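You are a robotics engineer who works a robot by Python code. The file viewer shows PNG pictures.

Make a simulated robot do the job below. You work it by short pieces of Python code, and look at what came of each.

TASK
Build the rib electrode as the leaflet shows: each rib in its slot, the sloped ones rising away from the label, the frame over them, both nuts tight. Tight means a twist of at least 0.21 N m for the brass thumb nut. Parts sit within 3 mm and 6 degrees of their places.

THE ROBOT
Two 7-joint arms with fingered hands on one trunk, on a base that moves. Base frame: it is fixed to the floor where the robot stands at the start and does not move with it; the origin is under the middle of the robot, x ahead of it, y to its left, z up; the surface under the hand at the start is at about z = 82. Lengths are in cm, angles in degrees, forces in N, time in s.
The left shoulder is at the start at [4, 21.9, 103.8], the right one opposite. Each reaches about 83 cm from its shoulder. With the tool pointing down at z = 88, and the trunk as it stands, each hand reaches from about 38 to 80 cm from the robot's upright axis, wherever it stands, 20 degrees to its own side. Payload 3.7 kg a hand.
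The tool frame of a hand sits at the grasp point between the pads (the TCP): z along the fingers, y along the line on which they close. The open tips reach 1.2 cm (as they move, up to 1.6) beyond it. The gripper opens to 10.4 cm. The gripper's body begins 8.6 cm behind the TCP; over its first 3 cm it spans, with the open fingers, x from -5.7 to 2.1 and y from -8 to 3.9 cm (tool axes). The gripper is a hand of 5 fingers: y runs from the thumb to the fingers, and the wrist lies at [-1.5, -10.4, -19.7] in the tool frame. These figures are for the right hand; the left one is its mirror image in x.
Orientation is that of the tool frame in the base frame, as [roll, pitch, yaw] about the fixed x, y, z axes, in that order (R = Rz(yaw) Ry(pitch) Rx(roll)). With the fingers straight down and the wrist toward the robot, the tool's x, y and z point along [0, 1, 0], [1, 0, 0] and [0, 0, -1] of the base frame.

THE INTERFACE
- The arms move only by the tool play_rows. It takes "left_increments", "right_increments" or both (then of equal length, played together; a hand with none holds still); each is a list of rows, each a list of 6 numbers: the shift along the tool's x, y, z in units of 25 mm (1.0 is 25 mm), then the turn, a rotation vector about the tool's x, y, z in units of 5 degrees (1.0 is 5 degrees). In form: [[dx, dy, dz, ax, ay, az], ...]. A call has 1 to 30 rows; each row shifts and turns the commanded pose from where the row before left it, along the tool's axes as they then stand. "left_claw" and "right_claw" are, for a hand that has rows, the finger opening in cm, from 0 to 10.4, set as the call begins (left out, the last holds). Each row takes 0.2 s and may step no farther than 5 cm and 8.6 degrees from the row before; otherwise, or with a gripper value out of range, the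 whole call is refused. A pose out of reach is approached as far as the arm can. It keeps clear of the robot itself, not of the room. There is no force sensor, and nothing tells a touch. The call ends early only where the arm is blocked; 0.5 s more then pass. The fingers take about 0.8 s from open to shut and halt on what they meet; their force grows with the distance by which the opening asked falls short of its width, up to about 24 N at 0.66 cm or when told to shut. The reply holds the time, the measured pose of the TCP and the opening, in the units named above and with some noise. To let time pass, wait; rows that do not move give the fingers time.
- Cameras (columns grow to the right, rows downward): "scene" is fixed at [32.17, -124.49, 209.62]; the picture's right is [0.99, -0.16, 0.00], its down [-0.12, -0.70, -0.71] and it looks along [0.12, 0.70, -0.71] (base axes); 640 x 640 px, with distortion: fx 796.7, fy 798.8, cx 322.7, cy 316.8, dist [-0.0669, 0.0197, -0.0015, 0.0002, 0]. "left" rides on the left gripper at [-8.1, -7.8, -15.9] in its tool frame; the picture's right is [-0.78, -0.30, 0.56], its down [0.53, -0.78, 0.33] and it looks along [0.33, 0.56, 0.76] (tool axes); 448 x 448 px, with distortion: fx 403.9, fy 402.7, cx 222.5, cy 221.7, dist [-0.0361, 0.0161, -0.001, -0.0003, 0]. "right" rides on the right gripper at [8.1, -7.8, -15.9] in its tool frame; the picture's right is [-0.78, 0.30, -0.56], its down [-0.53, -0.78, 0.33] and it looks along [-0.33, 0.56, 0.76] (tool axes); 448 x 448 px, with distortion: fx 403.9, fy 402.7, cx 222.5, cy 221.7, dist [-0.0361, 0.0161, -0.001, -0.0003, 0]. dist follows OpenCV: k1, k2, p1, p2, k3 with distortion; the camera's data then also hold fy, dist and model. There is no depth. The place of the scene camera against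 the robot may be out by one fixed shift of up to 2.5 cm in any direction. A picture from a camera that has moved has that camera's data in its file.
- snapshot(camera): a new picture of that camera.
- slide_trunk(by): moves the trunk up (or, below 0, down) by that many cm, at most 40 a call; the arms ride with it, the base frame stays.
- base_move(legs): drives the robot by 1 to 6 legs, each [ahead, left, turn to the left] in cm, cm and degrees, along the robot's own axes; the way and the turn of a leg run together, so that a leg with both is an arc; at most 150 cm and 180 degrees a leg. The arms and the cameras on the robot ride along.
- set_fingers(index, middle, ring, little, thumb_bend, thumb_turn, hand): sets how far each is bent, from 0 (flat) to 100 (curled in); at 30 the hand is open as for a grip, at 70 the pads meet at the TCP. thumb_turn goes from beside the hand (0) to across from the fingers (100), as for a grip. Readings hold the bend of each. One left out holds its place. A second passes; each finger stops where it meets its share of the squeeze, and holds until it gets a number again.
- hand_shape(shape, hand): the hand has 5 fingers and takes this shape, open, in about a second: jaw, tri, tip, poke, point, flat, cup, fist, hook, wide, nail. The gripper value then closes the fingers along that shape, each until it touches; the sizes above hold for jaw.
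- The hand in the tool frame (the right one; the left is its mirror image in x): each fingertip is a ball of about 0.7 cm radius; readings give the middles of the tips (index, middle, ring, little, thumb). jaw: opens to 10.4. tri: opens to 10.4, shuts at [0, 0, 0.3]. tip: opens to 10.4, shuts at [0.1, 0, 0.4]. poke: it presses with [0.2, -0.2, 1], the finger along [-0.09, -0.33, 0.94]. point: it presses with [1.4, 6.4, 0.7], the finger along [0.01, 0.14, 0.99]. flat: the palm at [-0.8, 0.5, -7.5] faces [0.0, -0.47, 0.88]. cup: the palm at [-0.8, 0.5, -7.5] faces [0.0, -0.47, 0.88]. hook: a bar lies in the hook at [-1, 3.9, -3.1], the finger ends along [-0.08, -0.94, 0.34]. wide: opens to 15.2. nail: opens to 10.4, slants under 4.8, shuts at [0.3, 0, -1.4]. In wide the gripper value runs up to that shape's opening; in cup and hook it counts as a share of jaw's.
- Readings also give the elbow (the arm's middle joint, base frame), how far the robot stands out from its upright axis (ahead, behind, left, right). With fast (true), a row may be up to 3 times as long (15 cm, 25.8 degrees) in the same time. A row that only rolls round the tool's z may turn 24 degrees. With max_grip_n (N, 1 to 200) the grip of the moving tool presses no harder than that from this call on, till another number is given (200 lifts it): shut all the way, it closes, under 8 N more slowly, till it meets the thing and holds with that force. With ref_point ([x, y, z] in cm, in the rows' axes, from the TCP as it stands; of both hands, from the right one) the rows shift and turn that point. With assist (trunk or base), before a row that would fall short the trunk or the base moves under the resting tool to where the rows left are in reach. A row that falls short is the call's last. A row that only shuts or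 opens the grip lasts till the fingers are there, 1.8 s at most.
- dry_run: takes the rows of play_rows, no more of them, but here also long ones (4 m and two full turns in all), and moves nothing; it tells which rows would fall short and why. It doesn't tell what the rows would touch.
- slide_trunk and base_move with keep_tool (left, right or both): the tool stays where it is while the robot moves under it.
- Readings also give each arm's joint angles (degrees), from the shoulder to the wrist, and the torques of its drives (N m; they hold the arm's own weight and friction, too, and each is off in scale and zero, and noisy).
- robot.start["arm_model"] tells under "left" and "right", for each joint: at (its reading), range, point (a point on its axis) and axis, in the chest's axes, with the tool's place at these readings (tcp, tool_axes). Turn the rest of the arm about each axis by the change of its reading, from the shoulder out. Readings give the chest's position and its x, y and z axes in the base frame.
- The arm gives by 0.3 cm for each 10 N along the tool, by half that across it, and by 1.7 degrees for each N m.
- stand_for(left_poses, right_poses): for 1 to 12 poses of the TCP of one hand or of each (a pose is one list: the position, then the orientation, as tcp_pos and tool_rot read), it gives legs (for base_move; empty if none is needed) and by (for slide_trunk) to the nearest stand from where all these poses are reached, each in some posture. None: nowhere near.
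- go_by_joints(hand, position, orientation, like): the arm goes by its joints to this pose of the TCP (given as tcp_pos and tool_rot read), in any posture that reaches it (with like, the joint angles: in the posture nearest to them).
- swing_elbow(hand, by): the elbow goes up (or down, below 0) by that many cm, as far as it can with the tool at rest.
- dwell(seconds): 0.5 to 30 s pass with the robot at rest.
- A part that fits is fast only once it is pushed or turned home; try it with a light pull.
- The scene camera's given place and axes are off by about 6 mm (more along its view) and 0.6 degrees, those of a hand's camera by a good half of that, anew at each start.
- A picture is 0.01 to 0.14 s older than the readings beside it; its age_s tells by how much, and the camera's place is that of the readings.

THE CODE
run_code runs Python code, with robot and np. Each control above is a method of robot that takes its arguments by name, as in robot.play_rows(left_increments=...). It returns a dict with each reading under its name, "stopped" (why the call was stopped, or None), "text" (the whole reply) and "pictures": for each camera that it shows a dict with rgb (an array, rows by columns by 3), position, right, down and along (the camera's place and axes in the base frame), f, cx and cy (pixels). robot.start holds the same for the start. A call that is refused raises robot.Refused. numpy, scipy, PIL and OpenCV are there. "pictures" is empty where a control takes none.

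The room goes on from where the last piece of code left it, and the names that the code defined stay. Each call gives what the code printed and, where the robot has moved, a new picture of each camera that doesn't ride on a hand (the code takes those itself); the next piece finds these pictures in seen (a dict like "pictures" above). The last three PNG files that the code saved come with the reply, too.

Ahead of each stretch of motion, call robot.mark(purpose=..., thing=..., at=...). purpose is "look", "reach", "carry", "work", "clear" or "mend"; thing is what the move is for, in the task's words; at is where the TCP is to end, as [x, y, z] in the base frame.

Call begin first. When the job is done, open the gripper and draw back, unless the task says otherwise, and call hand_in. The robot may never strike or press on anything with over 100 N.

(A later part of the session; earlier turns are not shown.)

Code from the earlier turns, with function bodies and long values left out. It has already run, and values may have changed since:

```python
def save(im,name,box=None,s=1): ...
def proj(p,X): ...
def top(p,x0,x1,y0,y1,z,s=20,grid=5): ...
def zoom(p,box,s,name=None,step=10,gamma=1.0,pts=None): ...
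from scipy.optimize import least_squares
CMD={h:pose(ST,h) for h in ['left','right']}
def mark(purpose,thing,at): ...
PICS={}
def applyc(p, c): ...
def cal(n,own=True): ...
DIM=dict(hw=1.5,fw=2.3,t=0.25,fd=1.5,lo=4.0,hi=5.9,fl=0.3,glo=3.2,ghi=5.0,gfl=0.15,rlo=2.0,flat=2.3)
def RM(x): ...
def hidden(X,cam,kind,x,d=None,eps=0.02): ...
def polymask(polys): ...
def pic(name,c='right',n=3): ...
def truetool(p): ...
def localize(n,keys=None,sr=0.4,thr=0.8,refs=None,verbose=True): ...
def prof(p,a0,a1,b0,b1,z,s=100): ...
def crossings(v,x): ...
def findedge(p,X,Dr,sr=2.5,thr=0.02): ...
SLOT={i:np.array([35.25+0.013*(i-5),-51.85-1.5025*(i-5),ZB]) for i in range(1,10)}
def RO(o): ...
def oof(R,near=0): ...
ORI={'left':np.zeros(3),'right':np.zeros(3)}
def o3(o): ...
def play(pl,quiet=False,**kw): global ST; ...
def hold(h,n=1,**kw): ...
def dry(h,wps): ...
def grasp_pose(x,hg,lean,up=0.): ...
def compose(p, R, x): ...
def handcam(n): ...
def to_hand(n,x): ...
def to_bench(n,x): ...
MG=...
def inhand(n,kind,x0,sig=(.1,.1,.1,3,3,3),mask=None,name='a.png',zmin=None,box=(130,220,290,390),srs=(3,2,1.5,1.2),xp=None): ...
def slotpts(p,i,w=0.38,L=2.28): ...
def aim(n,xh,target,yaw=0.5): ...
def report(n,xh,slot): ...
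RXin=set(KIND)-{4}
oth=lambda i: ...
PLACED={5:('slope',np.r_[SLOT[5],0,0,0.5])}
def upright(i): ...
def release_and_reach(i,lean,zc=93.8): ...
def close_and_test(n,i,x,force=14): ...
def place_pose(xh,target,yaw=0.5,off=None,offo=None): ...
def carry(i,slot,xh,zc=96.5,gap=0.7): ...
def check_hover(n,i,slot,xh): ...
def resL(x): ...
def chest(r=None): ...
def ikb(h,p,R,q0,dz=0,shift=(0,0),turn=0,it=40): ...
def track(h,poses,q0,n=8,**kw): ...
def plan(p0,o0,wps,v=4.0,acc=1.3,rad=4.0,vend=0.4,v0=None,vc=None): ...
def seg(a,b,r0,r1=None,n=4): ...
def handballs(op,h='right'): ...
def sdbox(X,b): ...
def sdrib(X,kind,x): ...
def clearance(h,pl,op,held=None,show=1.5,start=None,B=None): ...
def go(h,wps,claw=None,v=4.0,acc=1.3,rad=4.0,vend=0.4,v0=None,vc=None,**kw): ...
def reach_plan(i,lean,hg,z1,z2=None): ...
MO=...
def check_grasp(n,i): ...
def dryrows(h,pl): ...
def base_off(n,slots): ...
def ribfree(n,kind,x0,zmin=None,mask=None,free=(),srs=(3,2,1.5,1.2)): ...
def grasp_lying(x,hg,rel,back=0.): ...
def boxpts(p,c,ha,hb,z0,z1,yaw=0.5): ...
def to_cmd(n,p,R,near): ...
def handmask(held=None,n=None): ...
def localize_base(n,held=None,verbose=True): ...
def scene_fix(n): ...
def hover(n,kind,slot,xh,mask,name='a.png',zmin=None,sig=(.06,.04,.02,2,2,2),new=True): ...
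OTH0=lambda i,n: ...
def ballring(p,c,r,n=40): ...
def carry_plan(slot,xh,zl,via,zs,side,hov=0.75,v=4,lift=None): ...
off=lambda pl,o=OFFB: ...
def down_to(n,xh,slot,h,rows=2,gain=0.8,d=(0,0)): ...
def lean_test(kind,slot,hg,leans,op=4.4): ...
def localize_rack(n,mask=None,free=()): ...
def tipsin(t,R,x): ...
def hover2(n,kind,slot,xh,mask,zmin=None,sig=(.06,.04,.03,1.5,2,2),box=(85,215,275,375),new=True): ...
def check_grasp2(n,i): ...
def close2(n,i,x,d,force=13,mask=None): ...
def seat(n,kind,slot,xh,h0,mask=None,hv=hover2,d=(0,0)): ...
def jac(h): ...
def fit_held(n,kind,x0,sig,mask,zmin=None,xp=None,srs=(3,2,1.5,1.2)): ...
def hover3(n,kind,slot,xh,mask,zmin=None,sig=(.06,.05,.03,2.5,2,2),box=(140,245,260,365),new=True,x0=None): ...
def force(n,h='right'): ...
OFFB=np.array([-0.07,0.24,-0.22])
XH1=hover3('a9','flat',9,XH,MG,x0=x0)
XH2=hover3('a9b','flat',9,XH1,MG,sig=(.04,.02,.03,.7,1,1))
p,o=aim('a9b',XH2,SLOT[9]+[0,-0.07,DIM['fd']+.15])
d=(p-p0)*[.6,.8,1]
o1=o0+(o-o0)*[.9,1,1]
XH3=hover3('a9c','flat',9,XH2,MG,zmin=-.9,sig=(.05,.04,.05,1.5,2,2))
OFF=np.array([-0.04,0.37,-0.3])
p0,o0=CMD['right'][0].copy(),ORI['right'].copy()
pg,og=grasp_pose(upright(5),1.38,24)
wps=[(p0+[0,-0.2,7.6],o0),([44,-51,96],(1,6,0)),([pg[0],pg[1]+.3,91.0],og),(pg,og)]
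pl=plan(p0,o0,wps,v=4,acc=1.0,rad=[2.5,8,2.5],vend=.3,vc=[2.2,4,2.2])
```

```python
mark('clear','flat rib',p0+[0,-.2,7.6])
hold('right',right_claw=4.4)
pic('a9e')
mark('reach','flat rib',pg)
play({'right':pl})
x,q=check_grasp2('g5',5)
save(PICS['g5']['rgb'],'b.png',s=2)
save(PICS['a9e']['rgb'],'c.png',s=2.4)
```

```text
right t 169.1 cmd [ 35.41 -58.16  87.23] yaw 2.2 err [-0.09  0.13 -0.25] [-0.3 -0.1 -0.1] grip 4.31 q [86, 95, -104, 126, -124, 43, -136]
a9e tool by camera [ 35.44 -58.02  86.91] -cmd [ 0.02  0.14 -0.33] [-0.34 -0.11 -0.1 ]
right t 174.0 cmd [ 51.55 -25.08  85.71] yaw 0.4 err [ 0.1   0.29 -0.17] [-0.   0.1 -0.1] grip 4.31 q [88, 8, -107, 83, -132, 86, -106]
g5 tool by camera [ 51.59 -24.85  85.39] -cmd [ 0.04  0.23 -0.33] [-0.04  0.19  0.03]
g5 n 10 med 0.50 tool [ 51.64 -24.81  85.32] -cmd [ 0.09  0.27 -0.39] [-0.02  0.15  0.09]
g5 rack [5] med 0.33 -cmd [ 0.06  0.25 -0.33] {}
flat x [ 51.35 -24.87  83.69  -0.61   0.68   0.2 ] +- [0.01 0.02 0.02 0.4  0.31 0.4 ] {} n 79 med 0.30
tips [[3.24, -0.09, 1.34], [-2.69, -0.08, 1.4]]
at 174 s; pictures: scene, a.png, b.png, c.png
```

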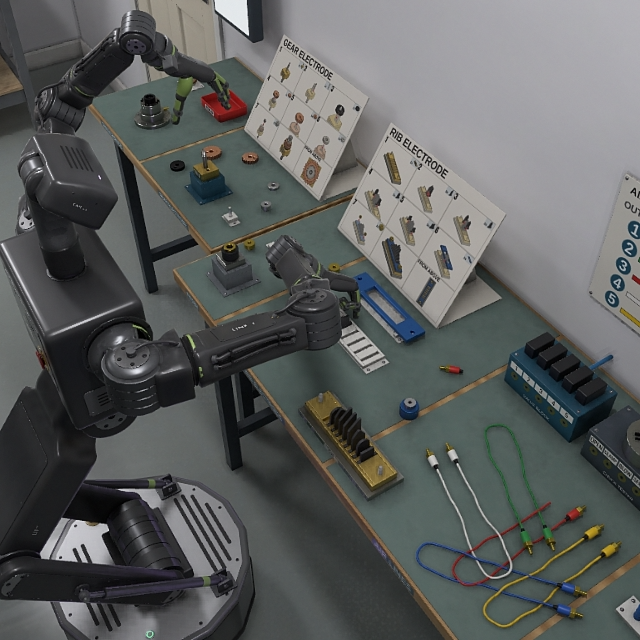

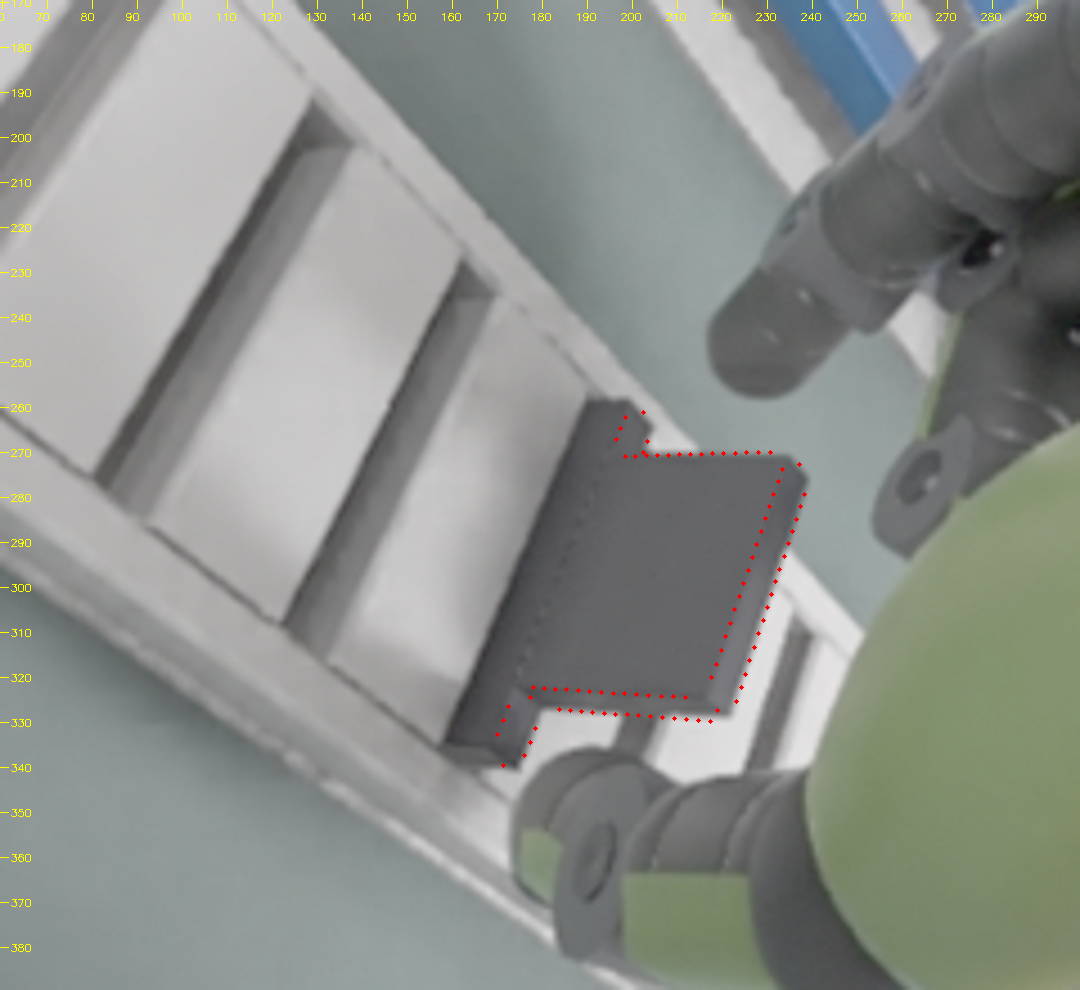

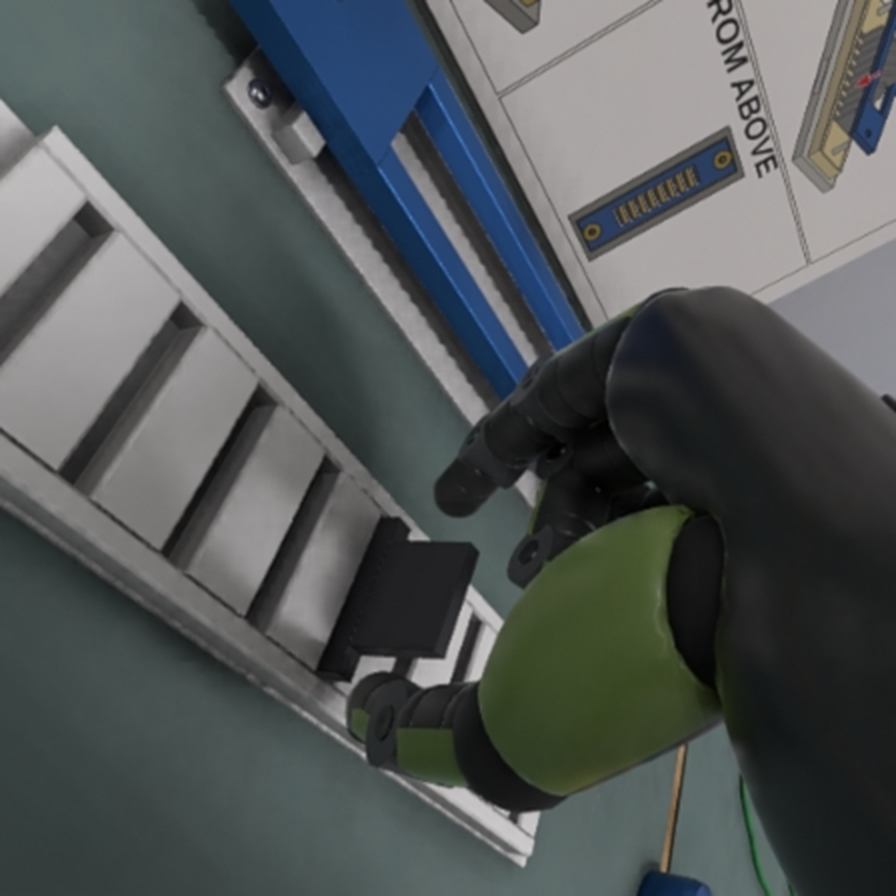

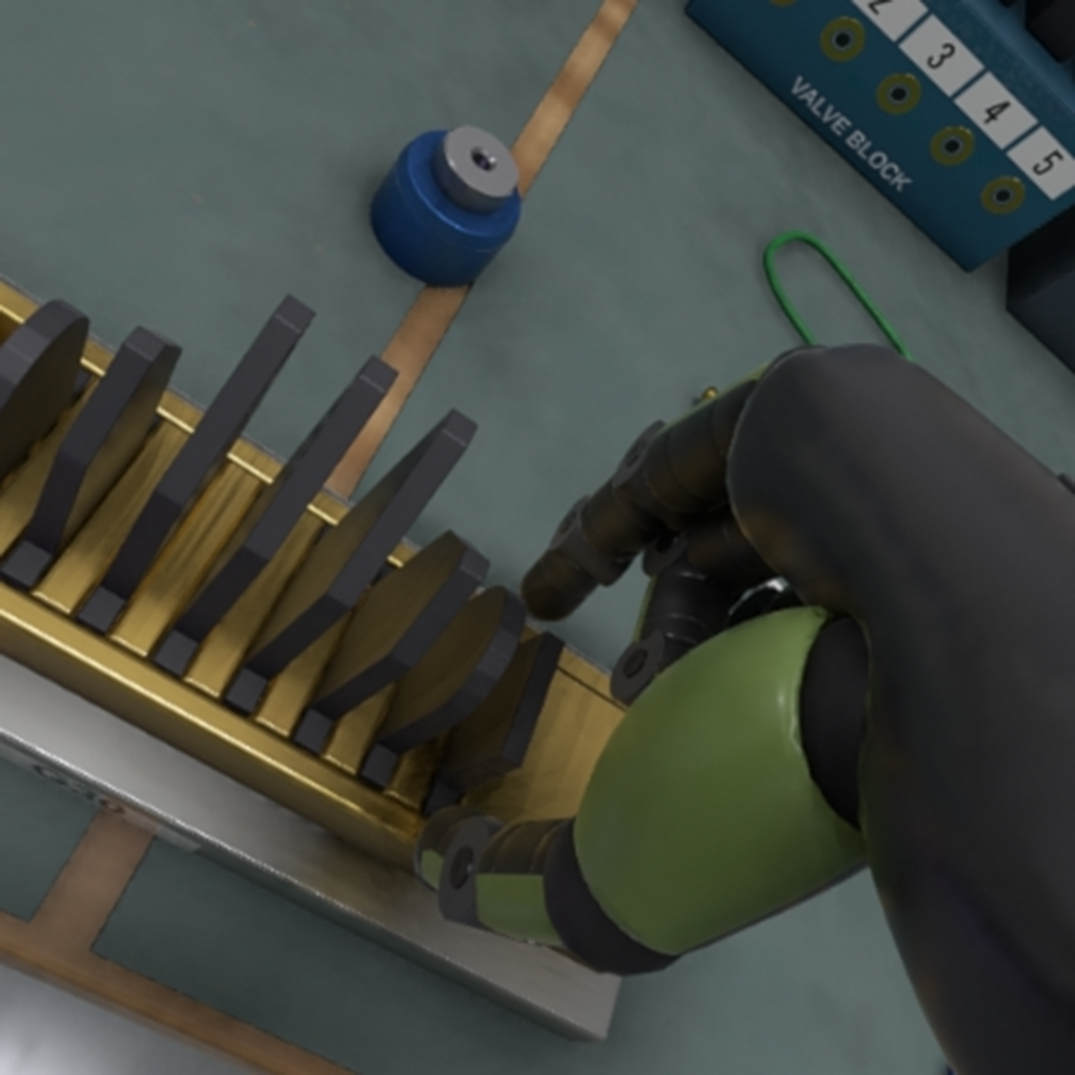

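```python
XH=close2('g5a',5,x,np.array([0,0,0.]))
RXin.discard(5)
OFFB=np.array([-0.08,0.2,-0.2]); OFFOB=np.array([0.,0.1,0.1])
pl,ph,oh=carry_plan(1,XH,92.0,[],94.0,0.9,hov=0.7)
print(ph,oh)
clearance('right',off(pl,OFFB),2.5,held=('flat',XH),show=2.6,start=(CMD['right'][0]+OFF,ORI['right']))
r=dryrows('right',pl)
```

```text
right t 175.5 cmd [ 51.55 -25.08  85.71] yaw 0.4 err [ 0.08  0.3  -0.17] [-0.   0.1  0. ] grip 2.2 q [88, 8, -107, 83, -132, 86, -106]
g5a tool by camera [ 51.57 -24.85  85.39] -cmd [ 0.02  0.23 -0.32] [-0.05  0.22  0.04]
g5a n 11 med 0.77 tool [ 51.57 -24.79  85.38] -cmd [ 0.02  0.29 -0.34] [-0.03  0.25  0.11]
g5a rack [5] med 0.26 -cmd [-0.08  0.23 -0.37] {}
[-0.11  0.65 -1.52 23.5   0.24 -0.17]
flat x [-0.09  0.65 -1.51 23.43  0.58  0.35] +- [0.02 0.02 0.03 0.49 1.07 0.84] {} n 42 med 0.21
tips [[1.84, -0.13, 1.3], [-1.97, -0.08, 1.34]]
[ 35.34888522 -46.03334795  89.04751833] [ 0.27669968 23.33135501 -0.72984447]
17 rows; hand/table 2.41 (row -1.2, part [0.0, 2.0, 0.4]); hand/rack 1.04 (row -1.2, part [0.0, 2.0, 0.4]); hand/slot3 2.04 (row 17.8, part [0.0, 2.0, 0.4]); hand/slot2 0.63 (row 17.8, part [0.0, -2.0, 0.3]); rib/table 0.37 (row -1.2, part [1.4, 2.1, 2.8]); rib/plate 2.42 (row 17.8, part [1.1, -2.3, 2.9]); rib/brass 0.70 (row 17.8, part [1.1, -2.3, 2.9]); rib/rack -0.99 (row -1.2, part [1.5, 1.3, 2.7]); rib/slot3 2.53 (row 17.8, part [1.0, -1.5, 2.9]); rib/slot2 1.00 (row 17.8, part [0.3, -1.5, 1.3])
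every row is in reach
at 176 s; pictures: scene, a.png
```

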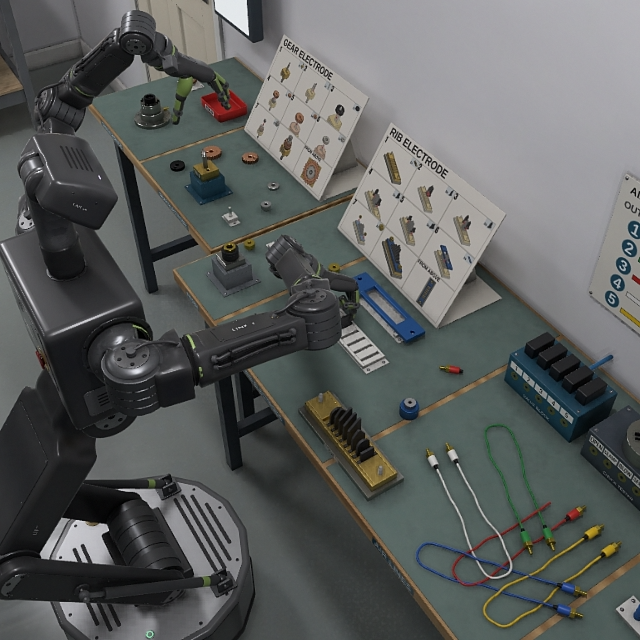

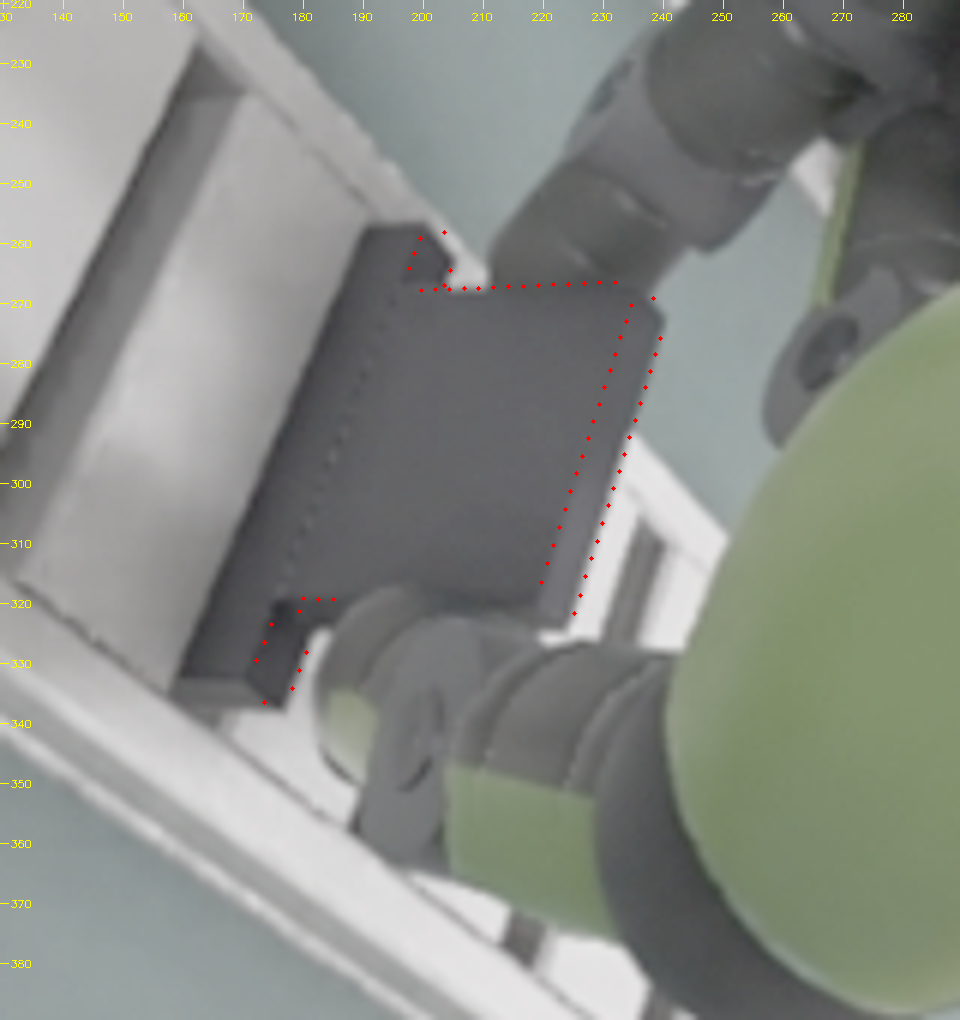

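```python
mark('carry','flat rib',ph-[0,0,2.05])
play({'right':pl})
XH1=hover2('a1','flat',1,XH,MG)
save(PICS['a1']['rgb'],'b.png',s=2)
```

```text
right t 179.6 cmd [ 35.35 -46.03  89.05] yaw 0.3 err [-0.09  0.24 -0.04] [-0.2  0.1  0.1] grip 2.22 q [96, 55, -114, 139, -143, 93, -99]
a1 tool by camera [ 35.2  -45.87  88.94] -cmd [-0.15  0.16 -0.11] [-0.14  0.22  0.08]
a1 edges [ 5 62 20] tool [ 35.16 -45.87  88.88] -cmd [-0.19  0.16 -0.17] [-0.16  0.24  0.16] [ 0.    0.03 -0.  ]
flat x [-0.08  0.6  -1.51 22.39  1.5   0.17] +- [0.01 0.01 0.03 0.27 0.43 0.29] {} n 82 med 0.10
foot-slot [-0.13 -0.11  0.75] shoulder-slot [-0.1  -0.08  2.18] yaw,pitch,roll [ 0.3  1.  -1.1]
at 180 s; pictures: scene, a.png, b.png
```

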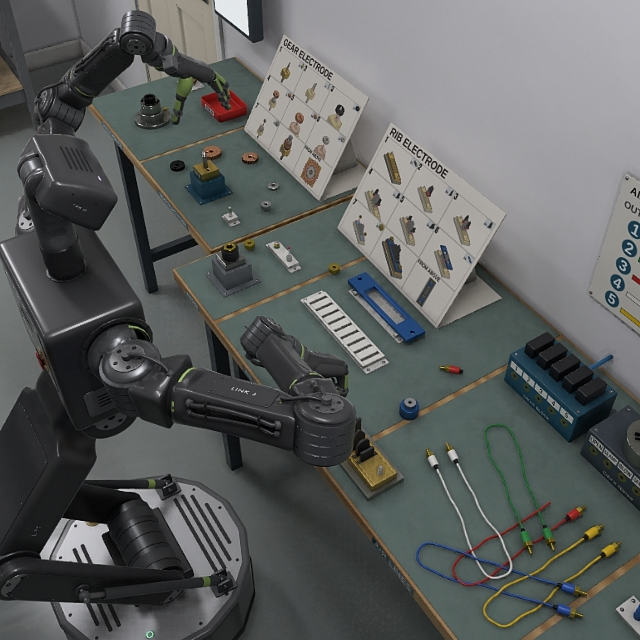

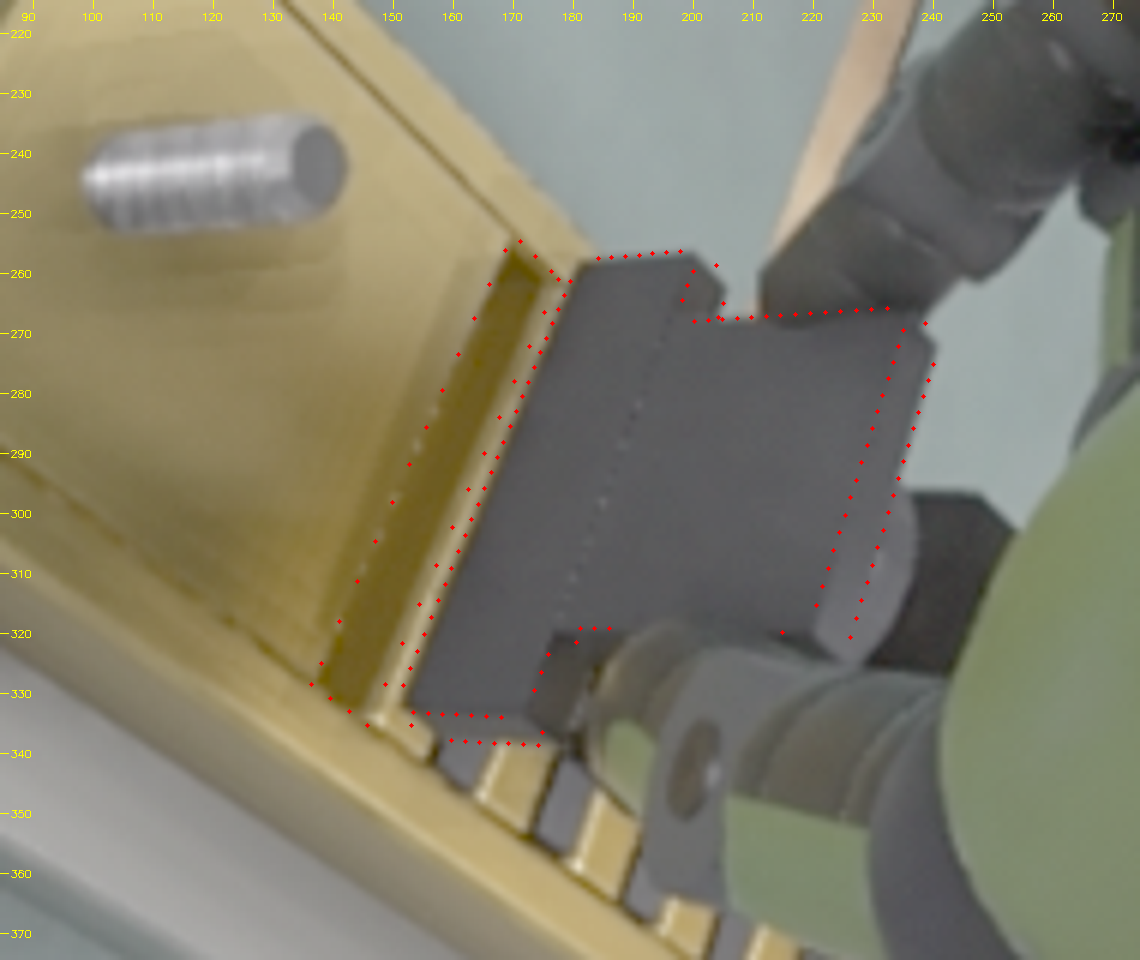

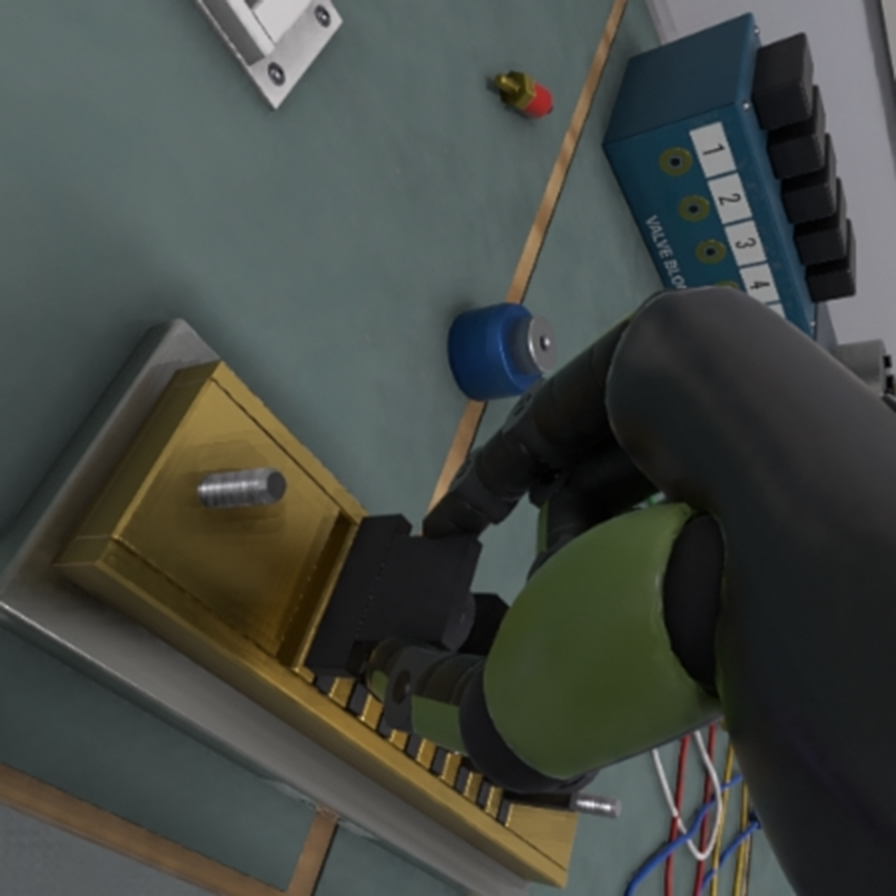

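```python
play({'right':down_to('a1',XH1,1,0.2,gain=.6,d=(-.02,-0.03))})
XH2=hover2('a1b','flat',1,XH1,MG)
```

```text
move [ 0.03  0.01 -0.55] [ 0.19 -1.1  -1.01]
right t 180.4 cmd [ 35.38 -46.02  88.5 ] yaw 0.5 err [-0.12  0.35 -0.01] [-0.3 -0.  -0.3] grip 2.22 q [94, 56, -114, 139, -145, 92, -98]
a1b tool by camera [ 35.41 -45.98  88.34] -cmd [ 0.02  0.04 -0.16] [-0.23  0.06 -0.22]
a1b edges [ 0 57 19] tool [ 35.28 -45.87  88.29] -cmd [-0.1   0.15 -0.21] [-0.26  0.09 -0.16] [-0.    0.02 -0.03]
flat x [-0.07  0.59 -1.51 22.82  1.91  0.48] +- [0.01 0.01 0.03 0.29 0.37 0.33] {} n 84 med 0.17
foot-slot [ 0.06 -0.06  0.17] shoulder-slot [ 0.06 -0.07  1.6 ] yaw,pitch,roll [0.4 0.3 0.3]
at 180 s; pictures: scene, a.png
```

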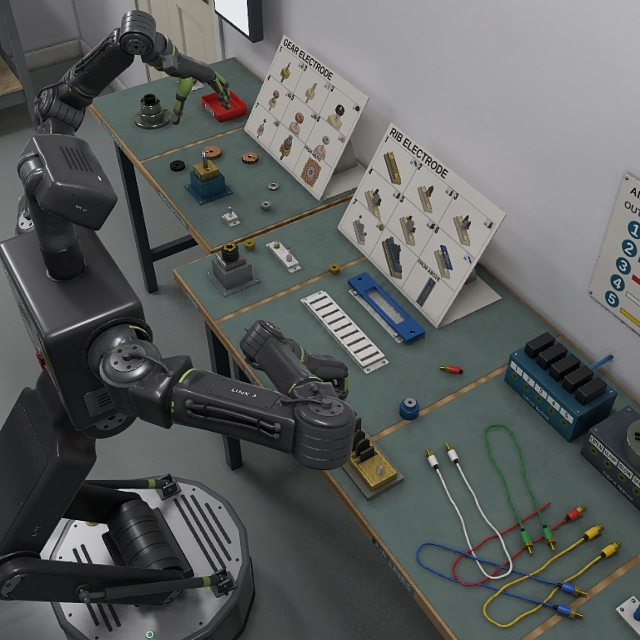

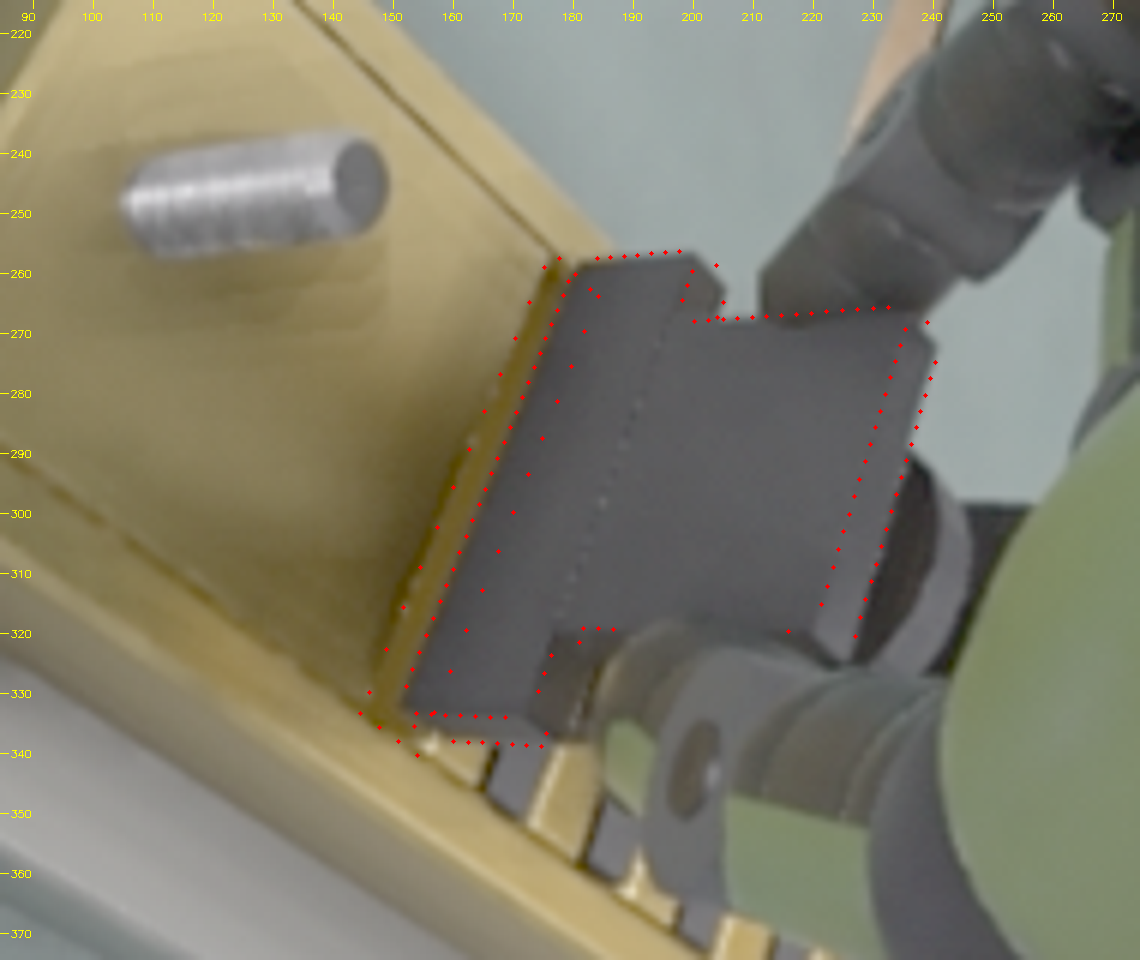

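```python
XH4,ok=seat('a1','flat',1,XH2,0.24,d=(-0.04,0.01)); force('a1b')
```

```text
a1c tool by camera [ 35.24 -45.79  87.78] -cmd [-0.1   0.22 -0.11] [-0.35  0.05 -0.2 ]
a1c edges [ 0 56 18] tool [ 35.24 -45.72  87.64] -cmd [-0.1   0.29 -0.25] [-0.33  0.06 -0.13] [0.   0.02 0.  ]
flat x [-0.1   0.6  -1.56 21.8   2.53 -0.25] +- [0.03 0.03 0.05 0.79 0.6  0.52] {} n 45 med 0.18
foot-slot [-0.02  0.06 -0.53] shoulder-slot [-0.    0.08  0.9 ] yaw,pitch,roll [-0.4  0.7 -0.8]
[10.35, -0.87, 4.53, 1.08, -0.8, 0.35, 0.12]
a1d tool by camera [ 35.23 -45.88  86.97] -cmd [-0.11  0.13 -0.1 ] [-0.29  0.1  -0.21]
a1d edges [ 0 51 18] tool [ 35.29 -45.74  86.91] -cmd [-0.05  0.27 -0.16] [-0.3   0.1  -0.12] [ 0.    0.02 -0.02]
flat x [-0.11  0.59 -1.55 22.38  2.32 -0.05] +- [0.04 0.03 0.06 1.02 0.77 0.76] {} n 36 med 0.19
foot-slot [ 0.02  0.04 -1.24] shoulder-slot [0.04 0.04 0.19] yaw,pitch,roll [-0.2  0.6 -0.1]
[11.07, -1.05, 4.82, 1.48, -0.75, 0.04, 0.12]
force on tool [ 1.5 -1.6 -0.8]
at 183 s; pictures: scene, a.png
```

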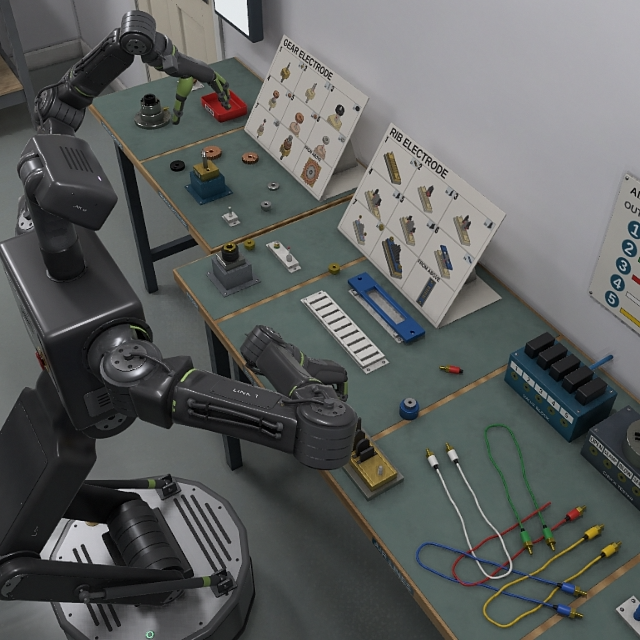

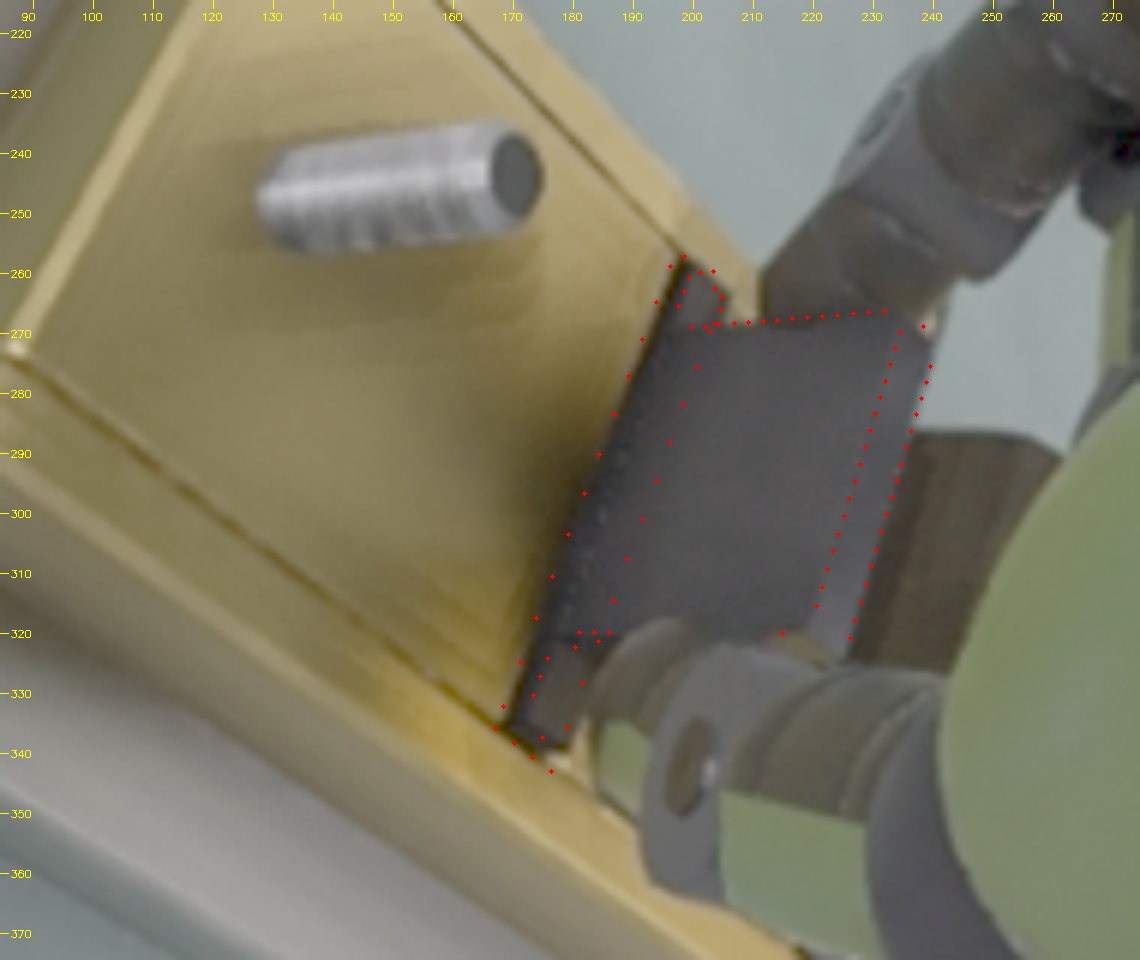

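```python
mark('clear','flat rib',CMD['right'][0]+[0,.5,7])
hold('right',right_claw=4.4)
XH5=hover2('a1e','flat',1,XH4,MO,zmin=-0.05,sig=(.1,.1,.15,2,3,3))
PLACED[1]=('flat',np.r_[SLOT[1][:2],85.12,0,0,0.5])
ims=[top(cal(n),57,69,-39,-11,84.0,45,2) for n in ['g8','g6']]
save(np.vstack(ims),'b.png')
ims=[top(cal(n),57,69,-39,-11,84.0,45,2) for n in ['g1','h1']]
save(np.vstack(ims),'c.png')
```

```text
right t 183.8 cmd [ 35.34 -46.01  87.08] yaw 0.5 err [-0.12  0.36 -0.1 ] [-0.3 -0.1 -0.1] grip 4.41 q [92, 55, -116, 138, -148, 92, -97]
a1e tool by camera [ 35.26 -45.77  86.88] -cmd [-0.08  0.24 -0.2 ] [-0.28  0.08 -0.19]
a1e edges [ 0 37 18] tool [ 35.24 -45.72  86.83] -cmd [-0.1   0.3  -0.25] [-0.28  0.09 -0.16] [ 0.    0.02 -0.01]
flat x [-0.19  0.6  -1.47 23.14  1.83 -0.31] +- [0.04 0.03 0.06 0.6  0.58 0.48] {} n 78 med 0.22
foot-slot [-0.1   0.13 -1.26] shoulder-slot [-0.1   0.11  0.17] yaw,pitch,roll [-0.3  0.1  0.6]
at 184 s; pictures: scene, a.png, b.png, c.png
```

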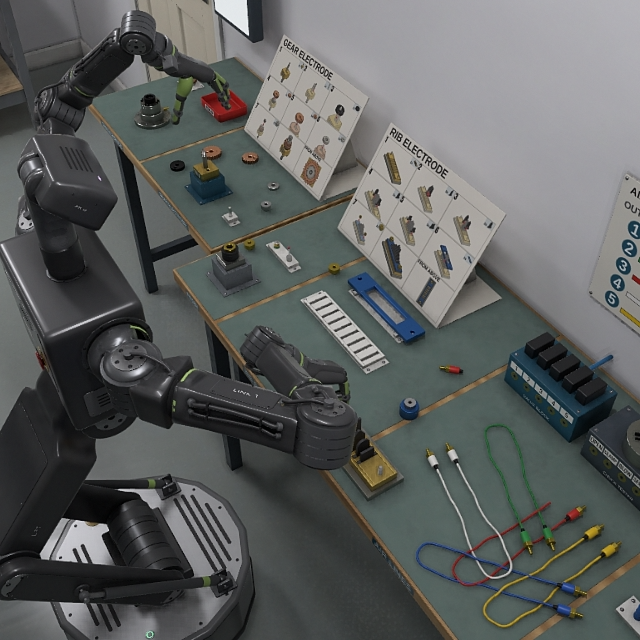

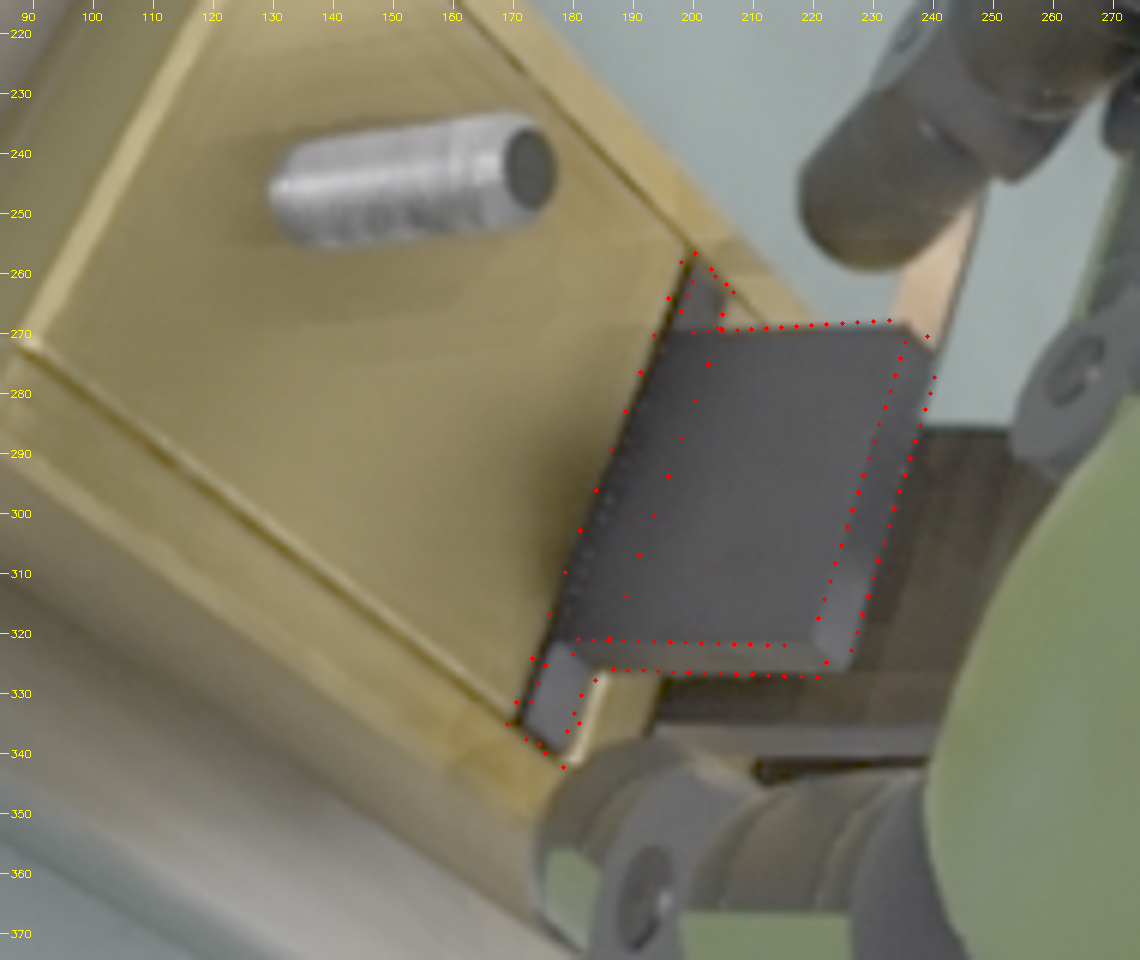

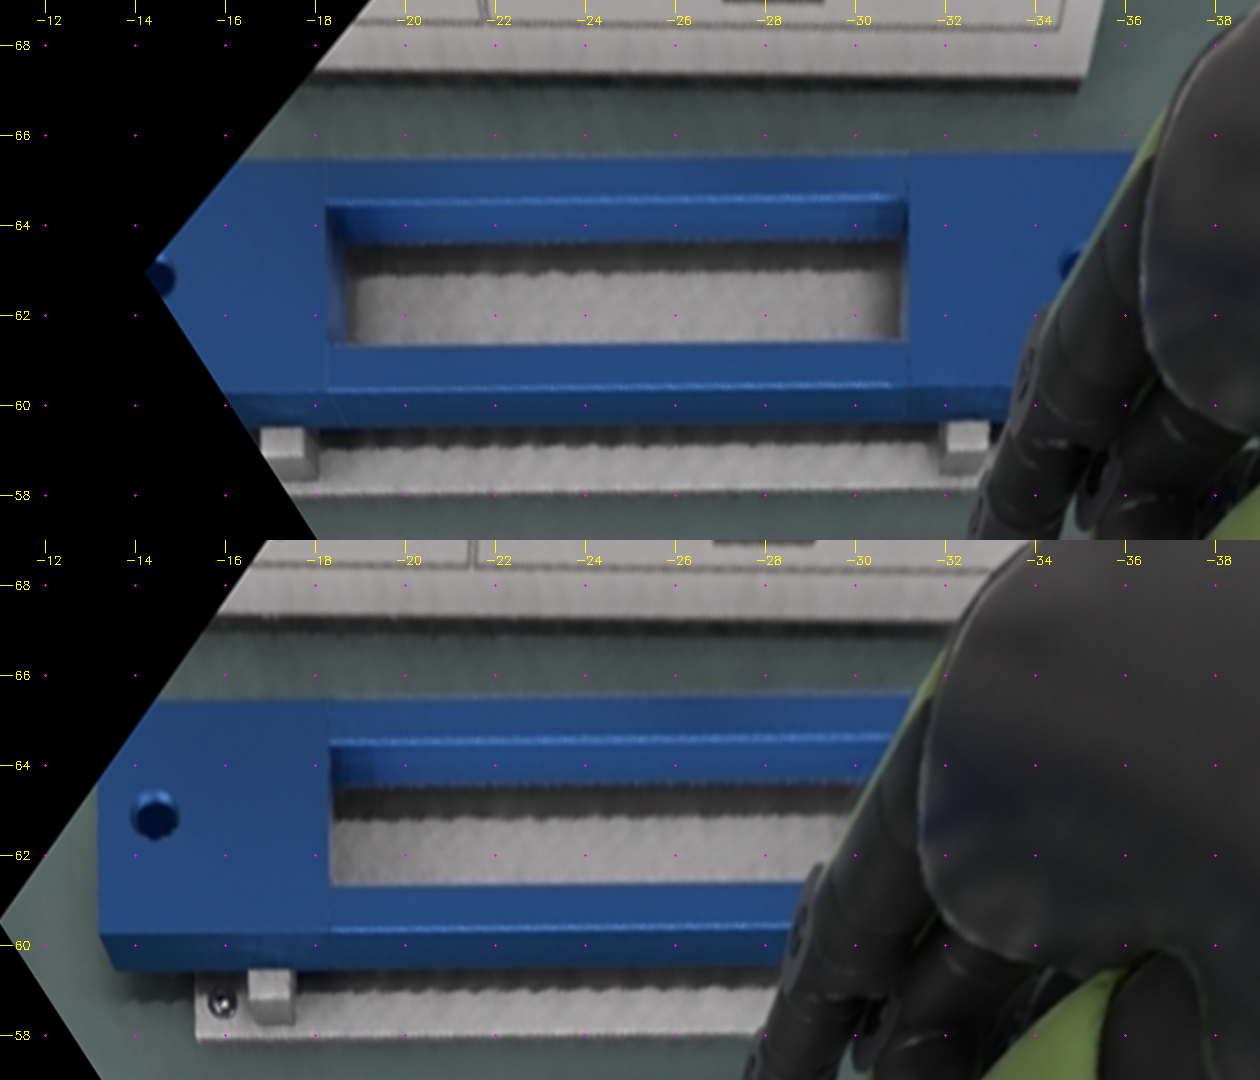

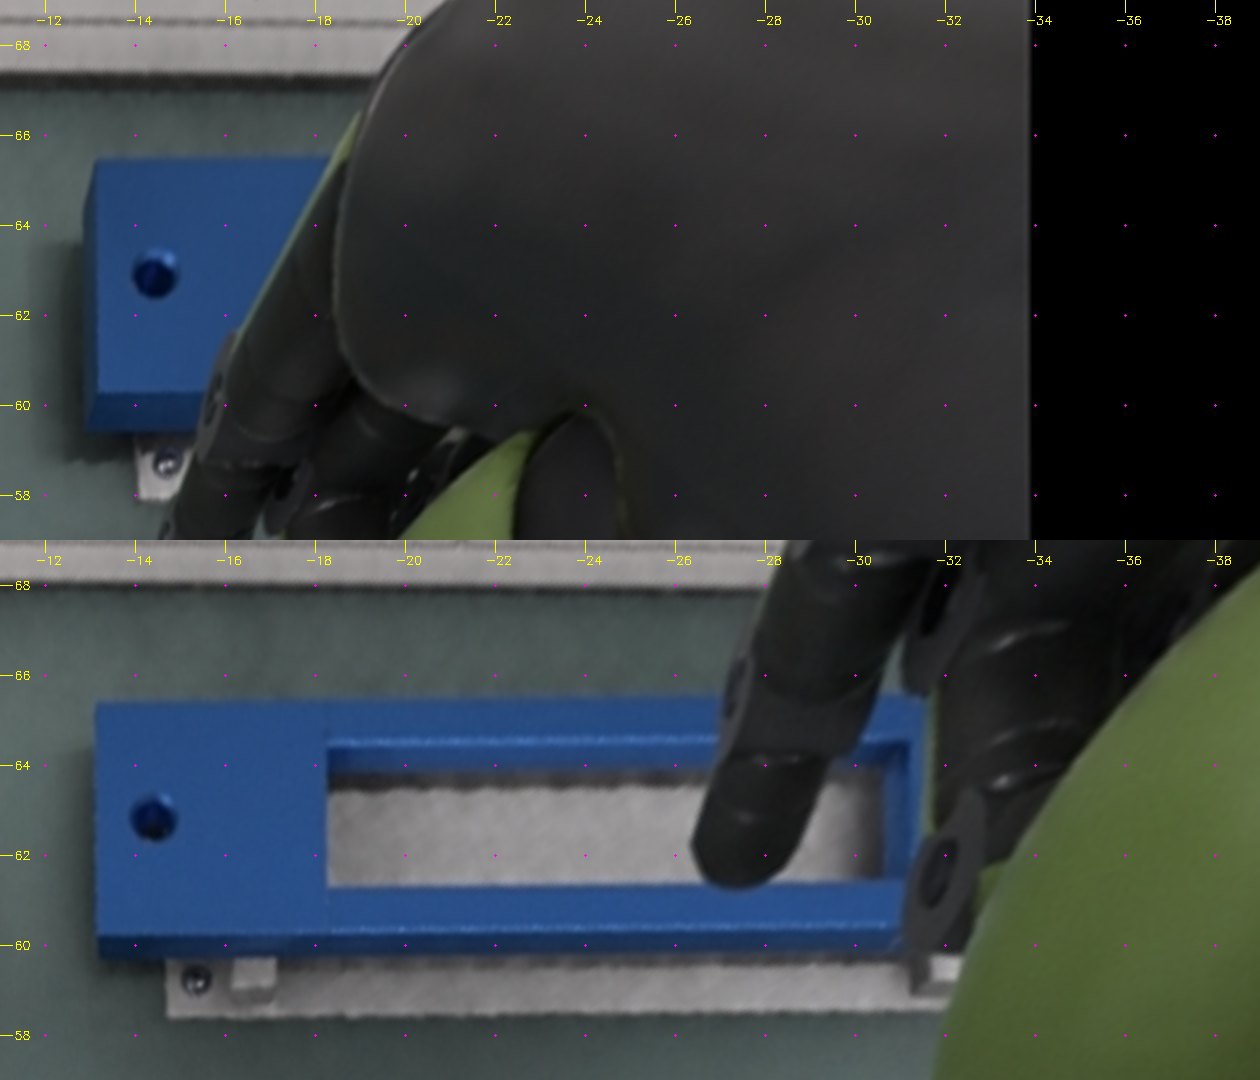

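```python
FD=dict(L=11.6,W=2.6,wl=6.45,ww=1.6,T=1.0,hl=10.32,hr=.5)
def frame_edges(d,step=.4):
    # origin: middle of the top face; x across, y along
    E=[]
    def add(a,b,tag,n=None):
        a,b=np.array(a,float),np.array(b,float); n=n or NE[tag]
        for t in np.linspace(0,1,n+2)[1:-1]: E.append((*(a+(b-a)*t),*((b-a)/np.linalg.norm(b-a)),tag))
    L,W,wl,ww,T=d['L'],d['W'],d['wl'],d['ww'],d['T']
    add((W,-L,0),(W,L,0),0); add((-W,-L,0),(-W,L,0),1); add((-W,-L,-T),(-W,L,-T),2)
    add((-ww,-wl,0),(-ww,wl,0),3); add((ww,-wl,0),(ww,wl,0),4); add((ww,-wl,-T),(ww,wl,-T),5)
    add((-ww,wl,0),(ww,wl,0),6); add((-ww,-wl,0),(ww,-wl,0),7); add((-W,L,0),(W,L,0),8); add((-W,-L,0),(W,-L,0),9)
    for s,tag in ((1,10),(-1,11)):
        for t in np.linspace(0,2*np.pi,14,endpoint=False): E.append((d['hr']*np.cos(t),s*d['hl']+d['hr']*np.sin(t),0,-np.sin(t),np.cos(t),0,tag))
    E=np.array(E); return E[:,:3],E[:,3:6],E[:,6].astype(int)
NE={0:50,1:50,2:50,3:30,4:30,5:30,6:8,7:8,8:12,9:12}
def fitframe(views,x0,sig,free=(),tags=(0,2,3,5,6,7,8,9,10,11),srs=(3,2,1.4),camfree=False,occl=None,xp=None):
    x=np.array(x0,float); d=dict(FD); xp=np.array(x0 if xp is None else xp,float); C=np.zeros((len(views),6))
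    for sr in srs:
        M=[]
        for k,(p,mask) in enumerate(views):
            X,Dr,Tg=frame_edges(d); X=x[:3]+X@RM(x).T; Dr=Dr@RM(x).T; pk=applyc(p,C[k]) if camfree else p
            uv=proj(pk,X); ok=(uv>3).all(1)&(uv<p['rgb'].shape[0]-4).all(1)&np.isin(Tg,tags); ui=np.clip(uv.round().astype(int),0,p['rgb'].shape[0]-1)
            if mask is not None: ok&=~(mask[ui[:,1],ui[:,0]]>0)
            for kind,xr in (occl[k] if occl else []): ok&=~hidden(X,p['position'],kind,xr,eps=-.1)
            I=np.where(ok)[0]; e,nr,ok2,w=findedge(pk,X[I],Dr[I],sr); M.append((p,I[ok2],e[ok2],nr[ok2],w[ok2]))
        nf=len(free)
        def res(y,raw=False):
            dd=dict(FD); dd.update(zip(free,y[6:6+nf])); X=y[:3]+frame_edges(dd)[0]@RM(y).T; r=[]; Cc=y[6+nf:].reshape(-1,6)
            for k,(p,I,e,nr,w) in enumerate(M):
                q=((proj(applyc(p,Cc[k]) if camfree else p,X[I])-e)*nr).sum(1)
                r.append(q if raw else .7*w*np.sign(q)*np.sqrt(np.log1p((q/.5)**2)))
            if raw: return r
            return np.concatenate(r+[(y[:6]-xp)/sig,(y[6:6+nf]-[FD[k] for k in free])/.3,Cc.ravel()/.04])
        s=least_squares(res,np.r_[x,[d[k] for k in free],C.ravel() if camfree else []],max_nfev=15); x=s.x[:6]; d.update(zip(free,s.x[6:6+nf]))
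        if camfree: C=s.x[6+nf:].reshape(-1,6)
    r=res(s.x,True); cov=np.sqrt(np.diag(np.linalg.pinv(s.jac.T@s.jac)))
    print('frame',x.round(2),'+-',cov[:6].round(2),{k:round(float(d[k]),2) for k in free},[(len(q),round(float(np.median(np.abs(q))),2)) for q in r if len(q)])
    return x,d,M
print(type(MO),MO.dtype,MO.shape,MO.mean())
FX=np.array([62.95,-24.75,84.0,0,0,0.5])
vs=[(cal(n),MO) for n in ['g8','g6','g1','g5','g7','g3','h1']]
FX,d,M=fitframe(vs,FX,np.array([1,1,.5,.3,.3,2]),free=('L','W','wl','ww','T','hl','hr'),camfree=True)
def framepts(p,x,d=None,tags=None):
    X,_,Tg=frame_edges(d or FD); X=X if tags is None else X[np.isin(Tg,tags)]; return proj(p,x[:3]+X@RM(x).T)
a=zoom(cal('g6'),(20,0,320,220),4,gamma=.6,pts=framepts(cal('g6'),FX,d),name='a.png')
```

```text
<class 'numpy.ndarray'> bool (448, 448) 0.28317821269132654
frame [ 6.286e+01 -2.474e+01  8.407e+01  1.000e-02 -2.400e-01  6.900e-01] +- [0.05 0.03 0.04 0.11 0.19 0.12] {'L': 11.61, 'W': 2.62, 'wl': 6.46, 'ww': 1.55, 'T': 0.87, 'hl': 10.32, 'hr': 0.45} [(160, 0.29), (149, 0.29), (39, 0.08), (109, 0.39), (119, 0.45), (93, 0.22), (152, 0.17)]
at 184 s; pictures: a.png
```

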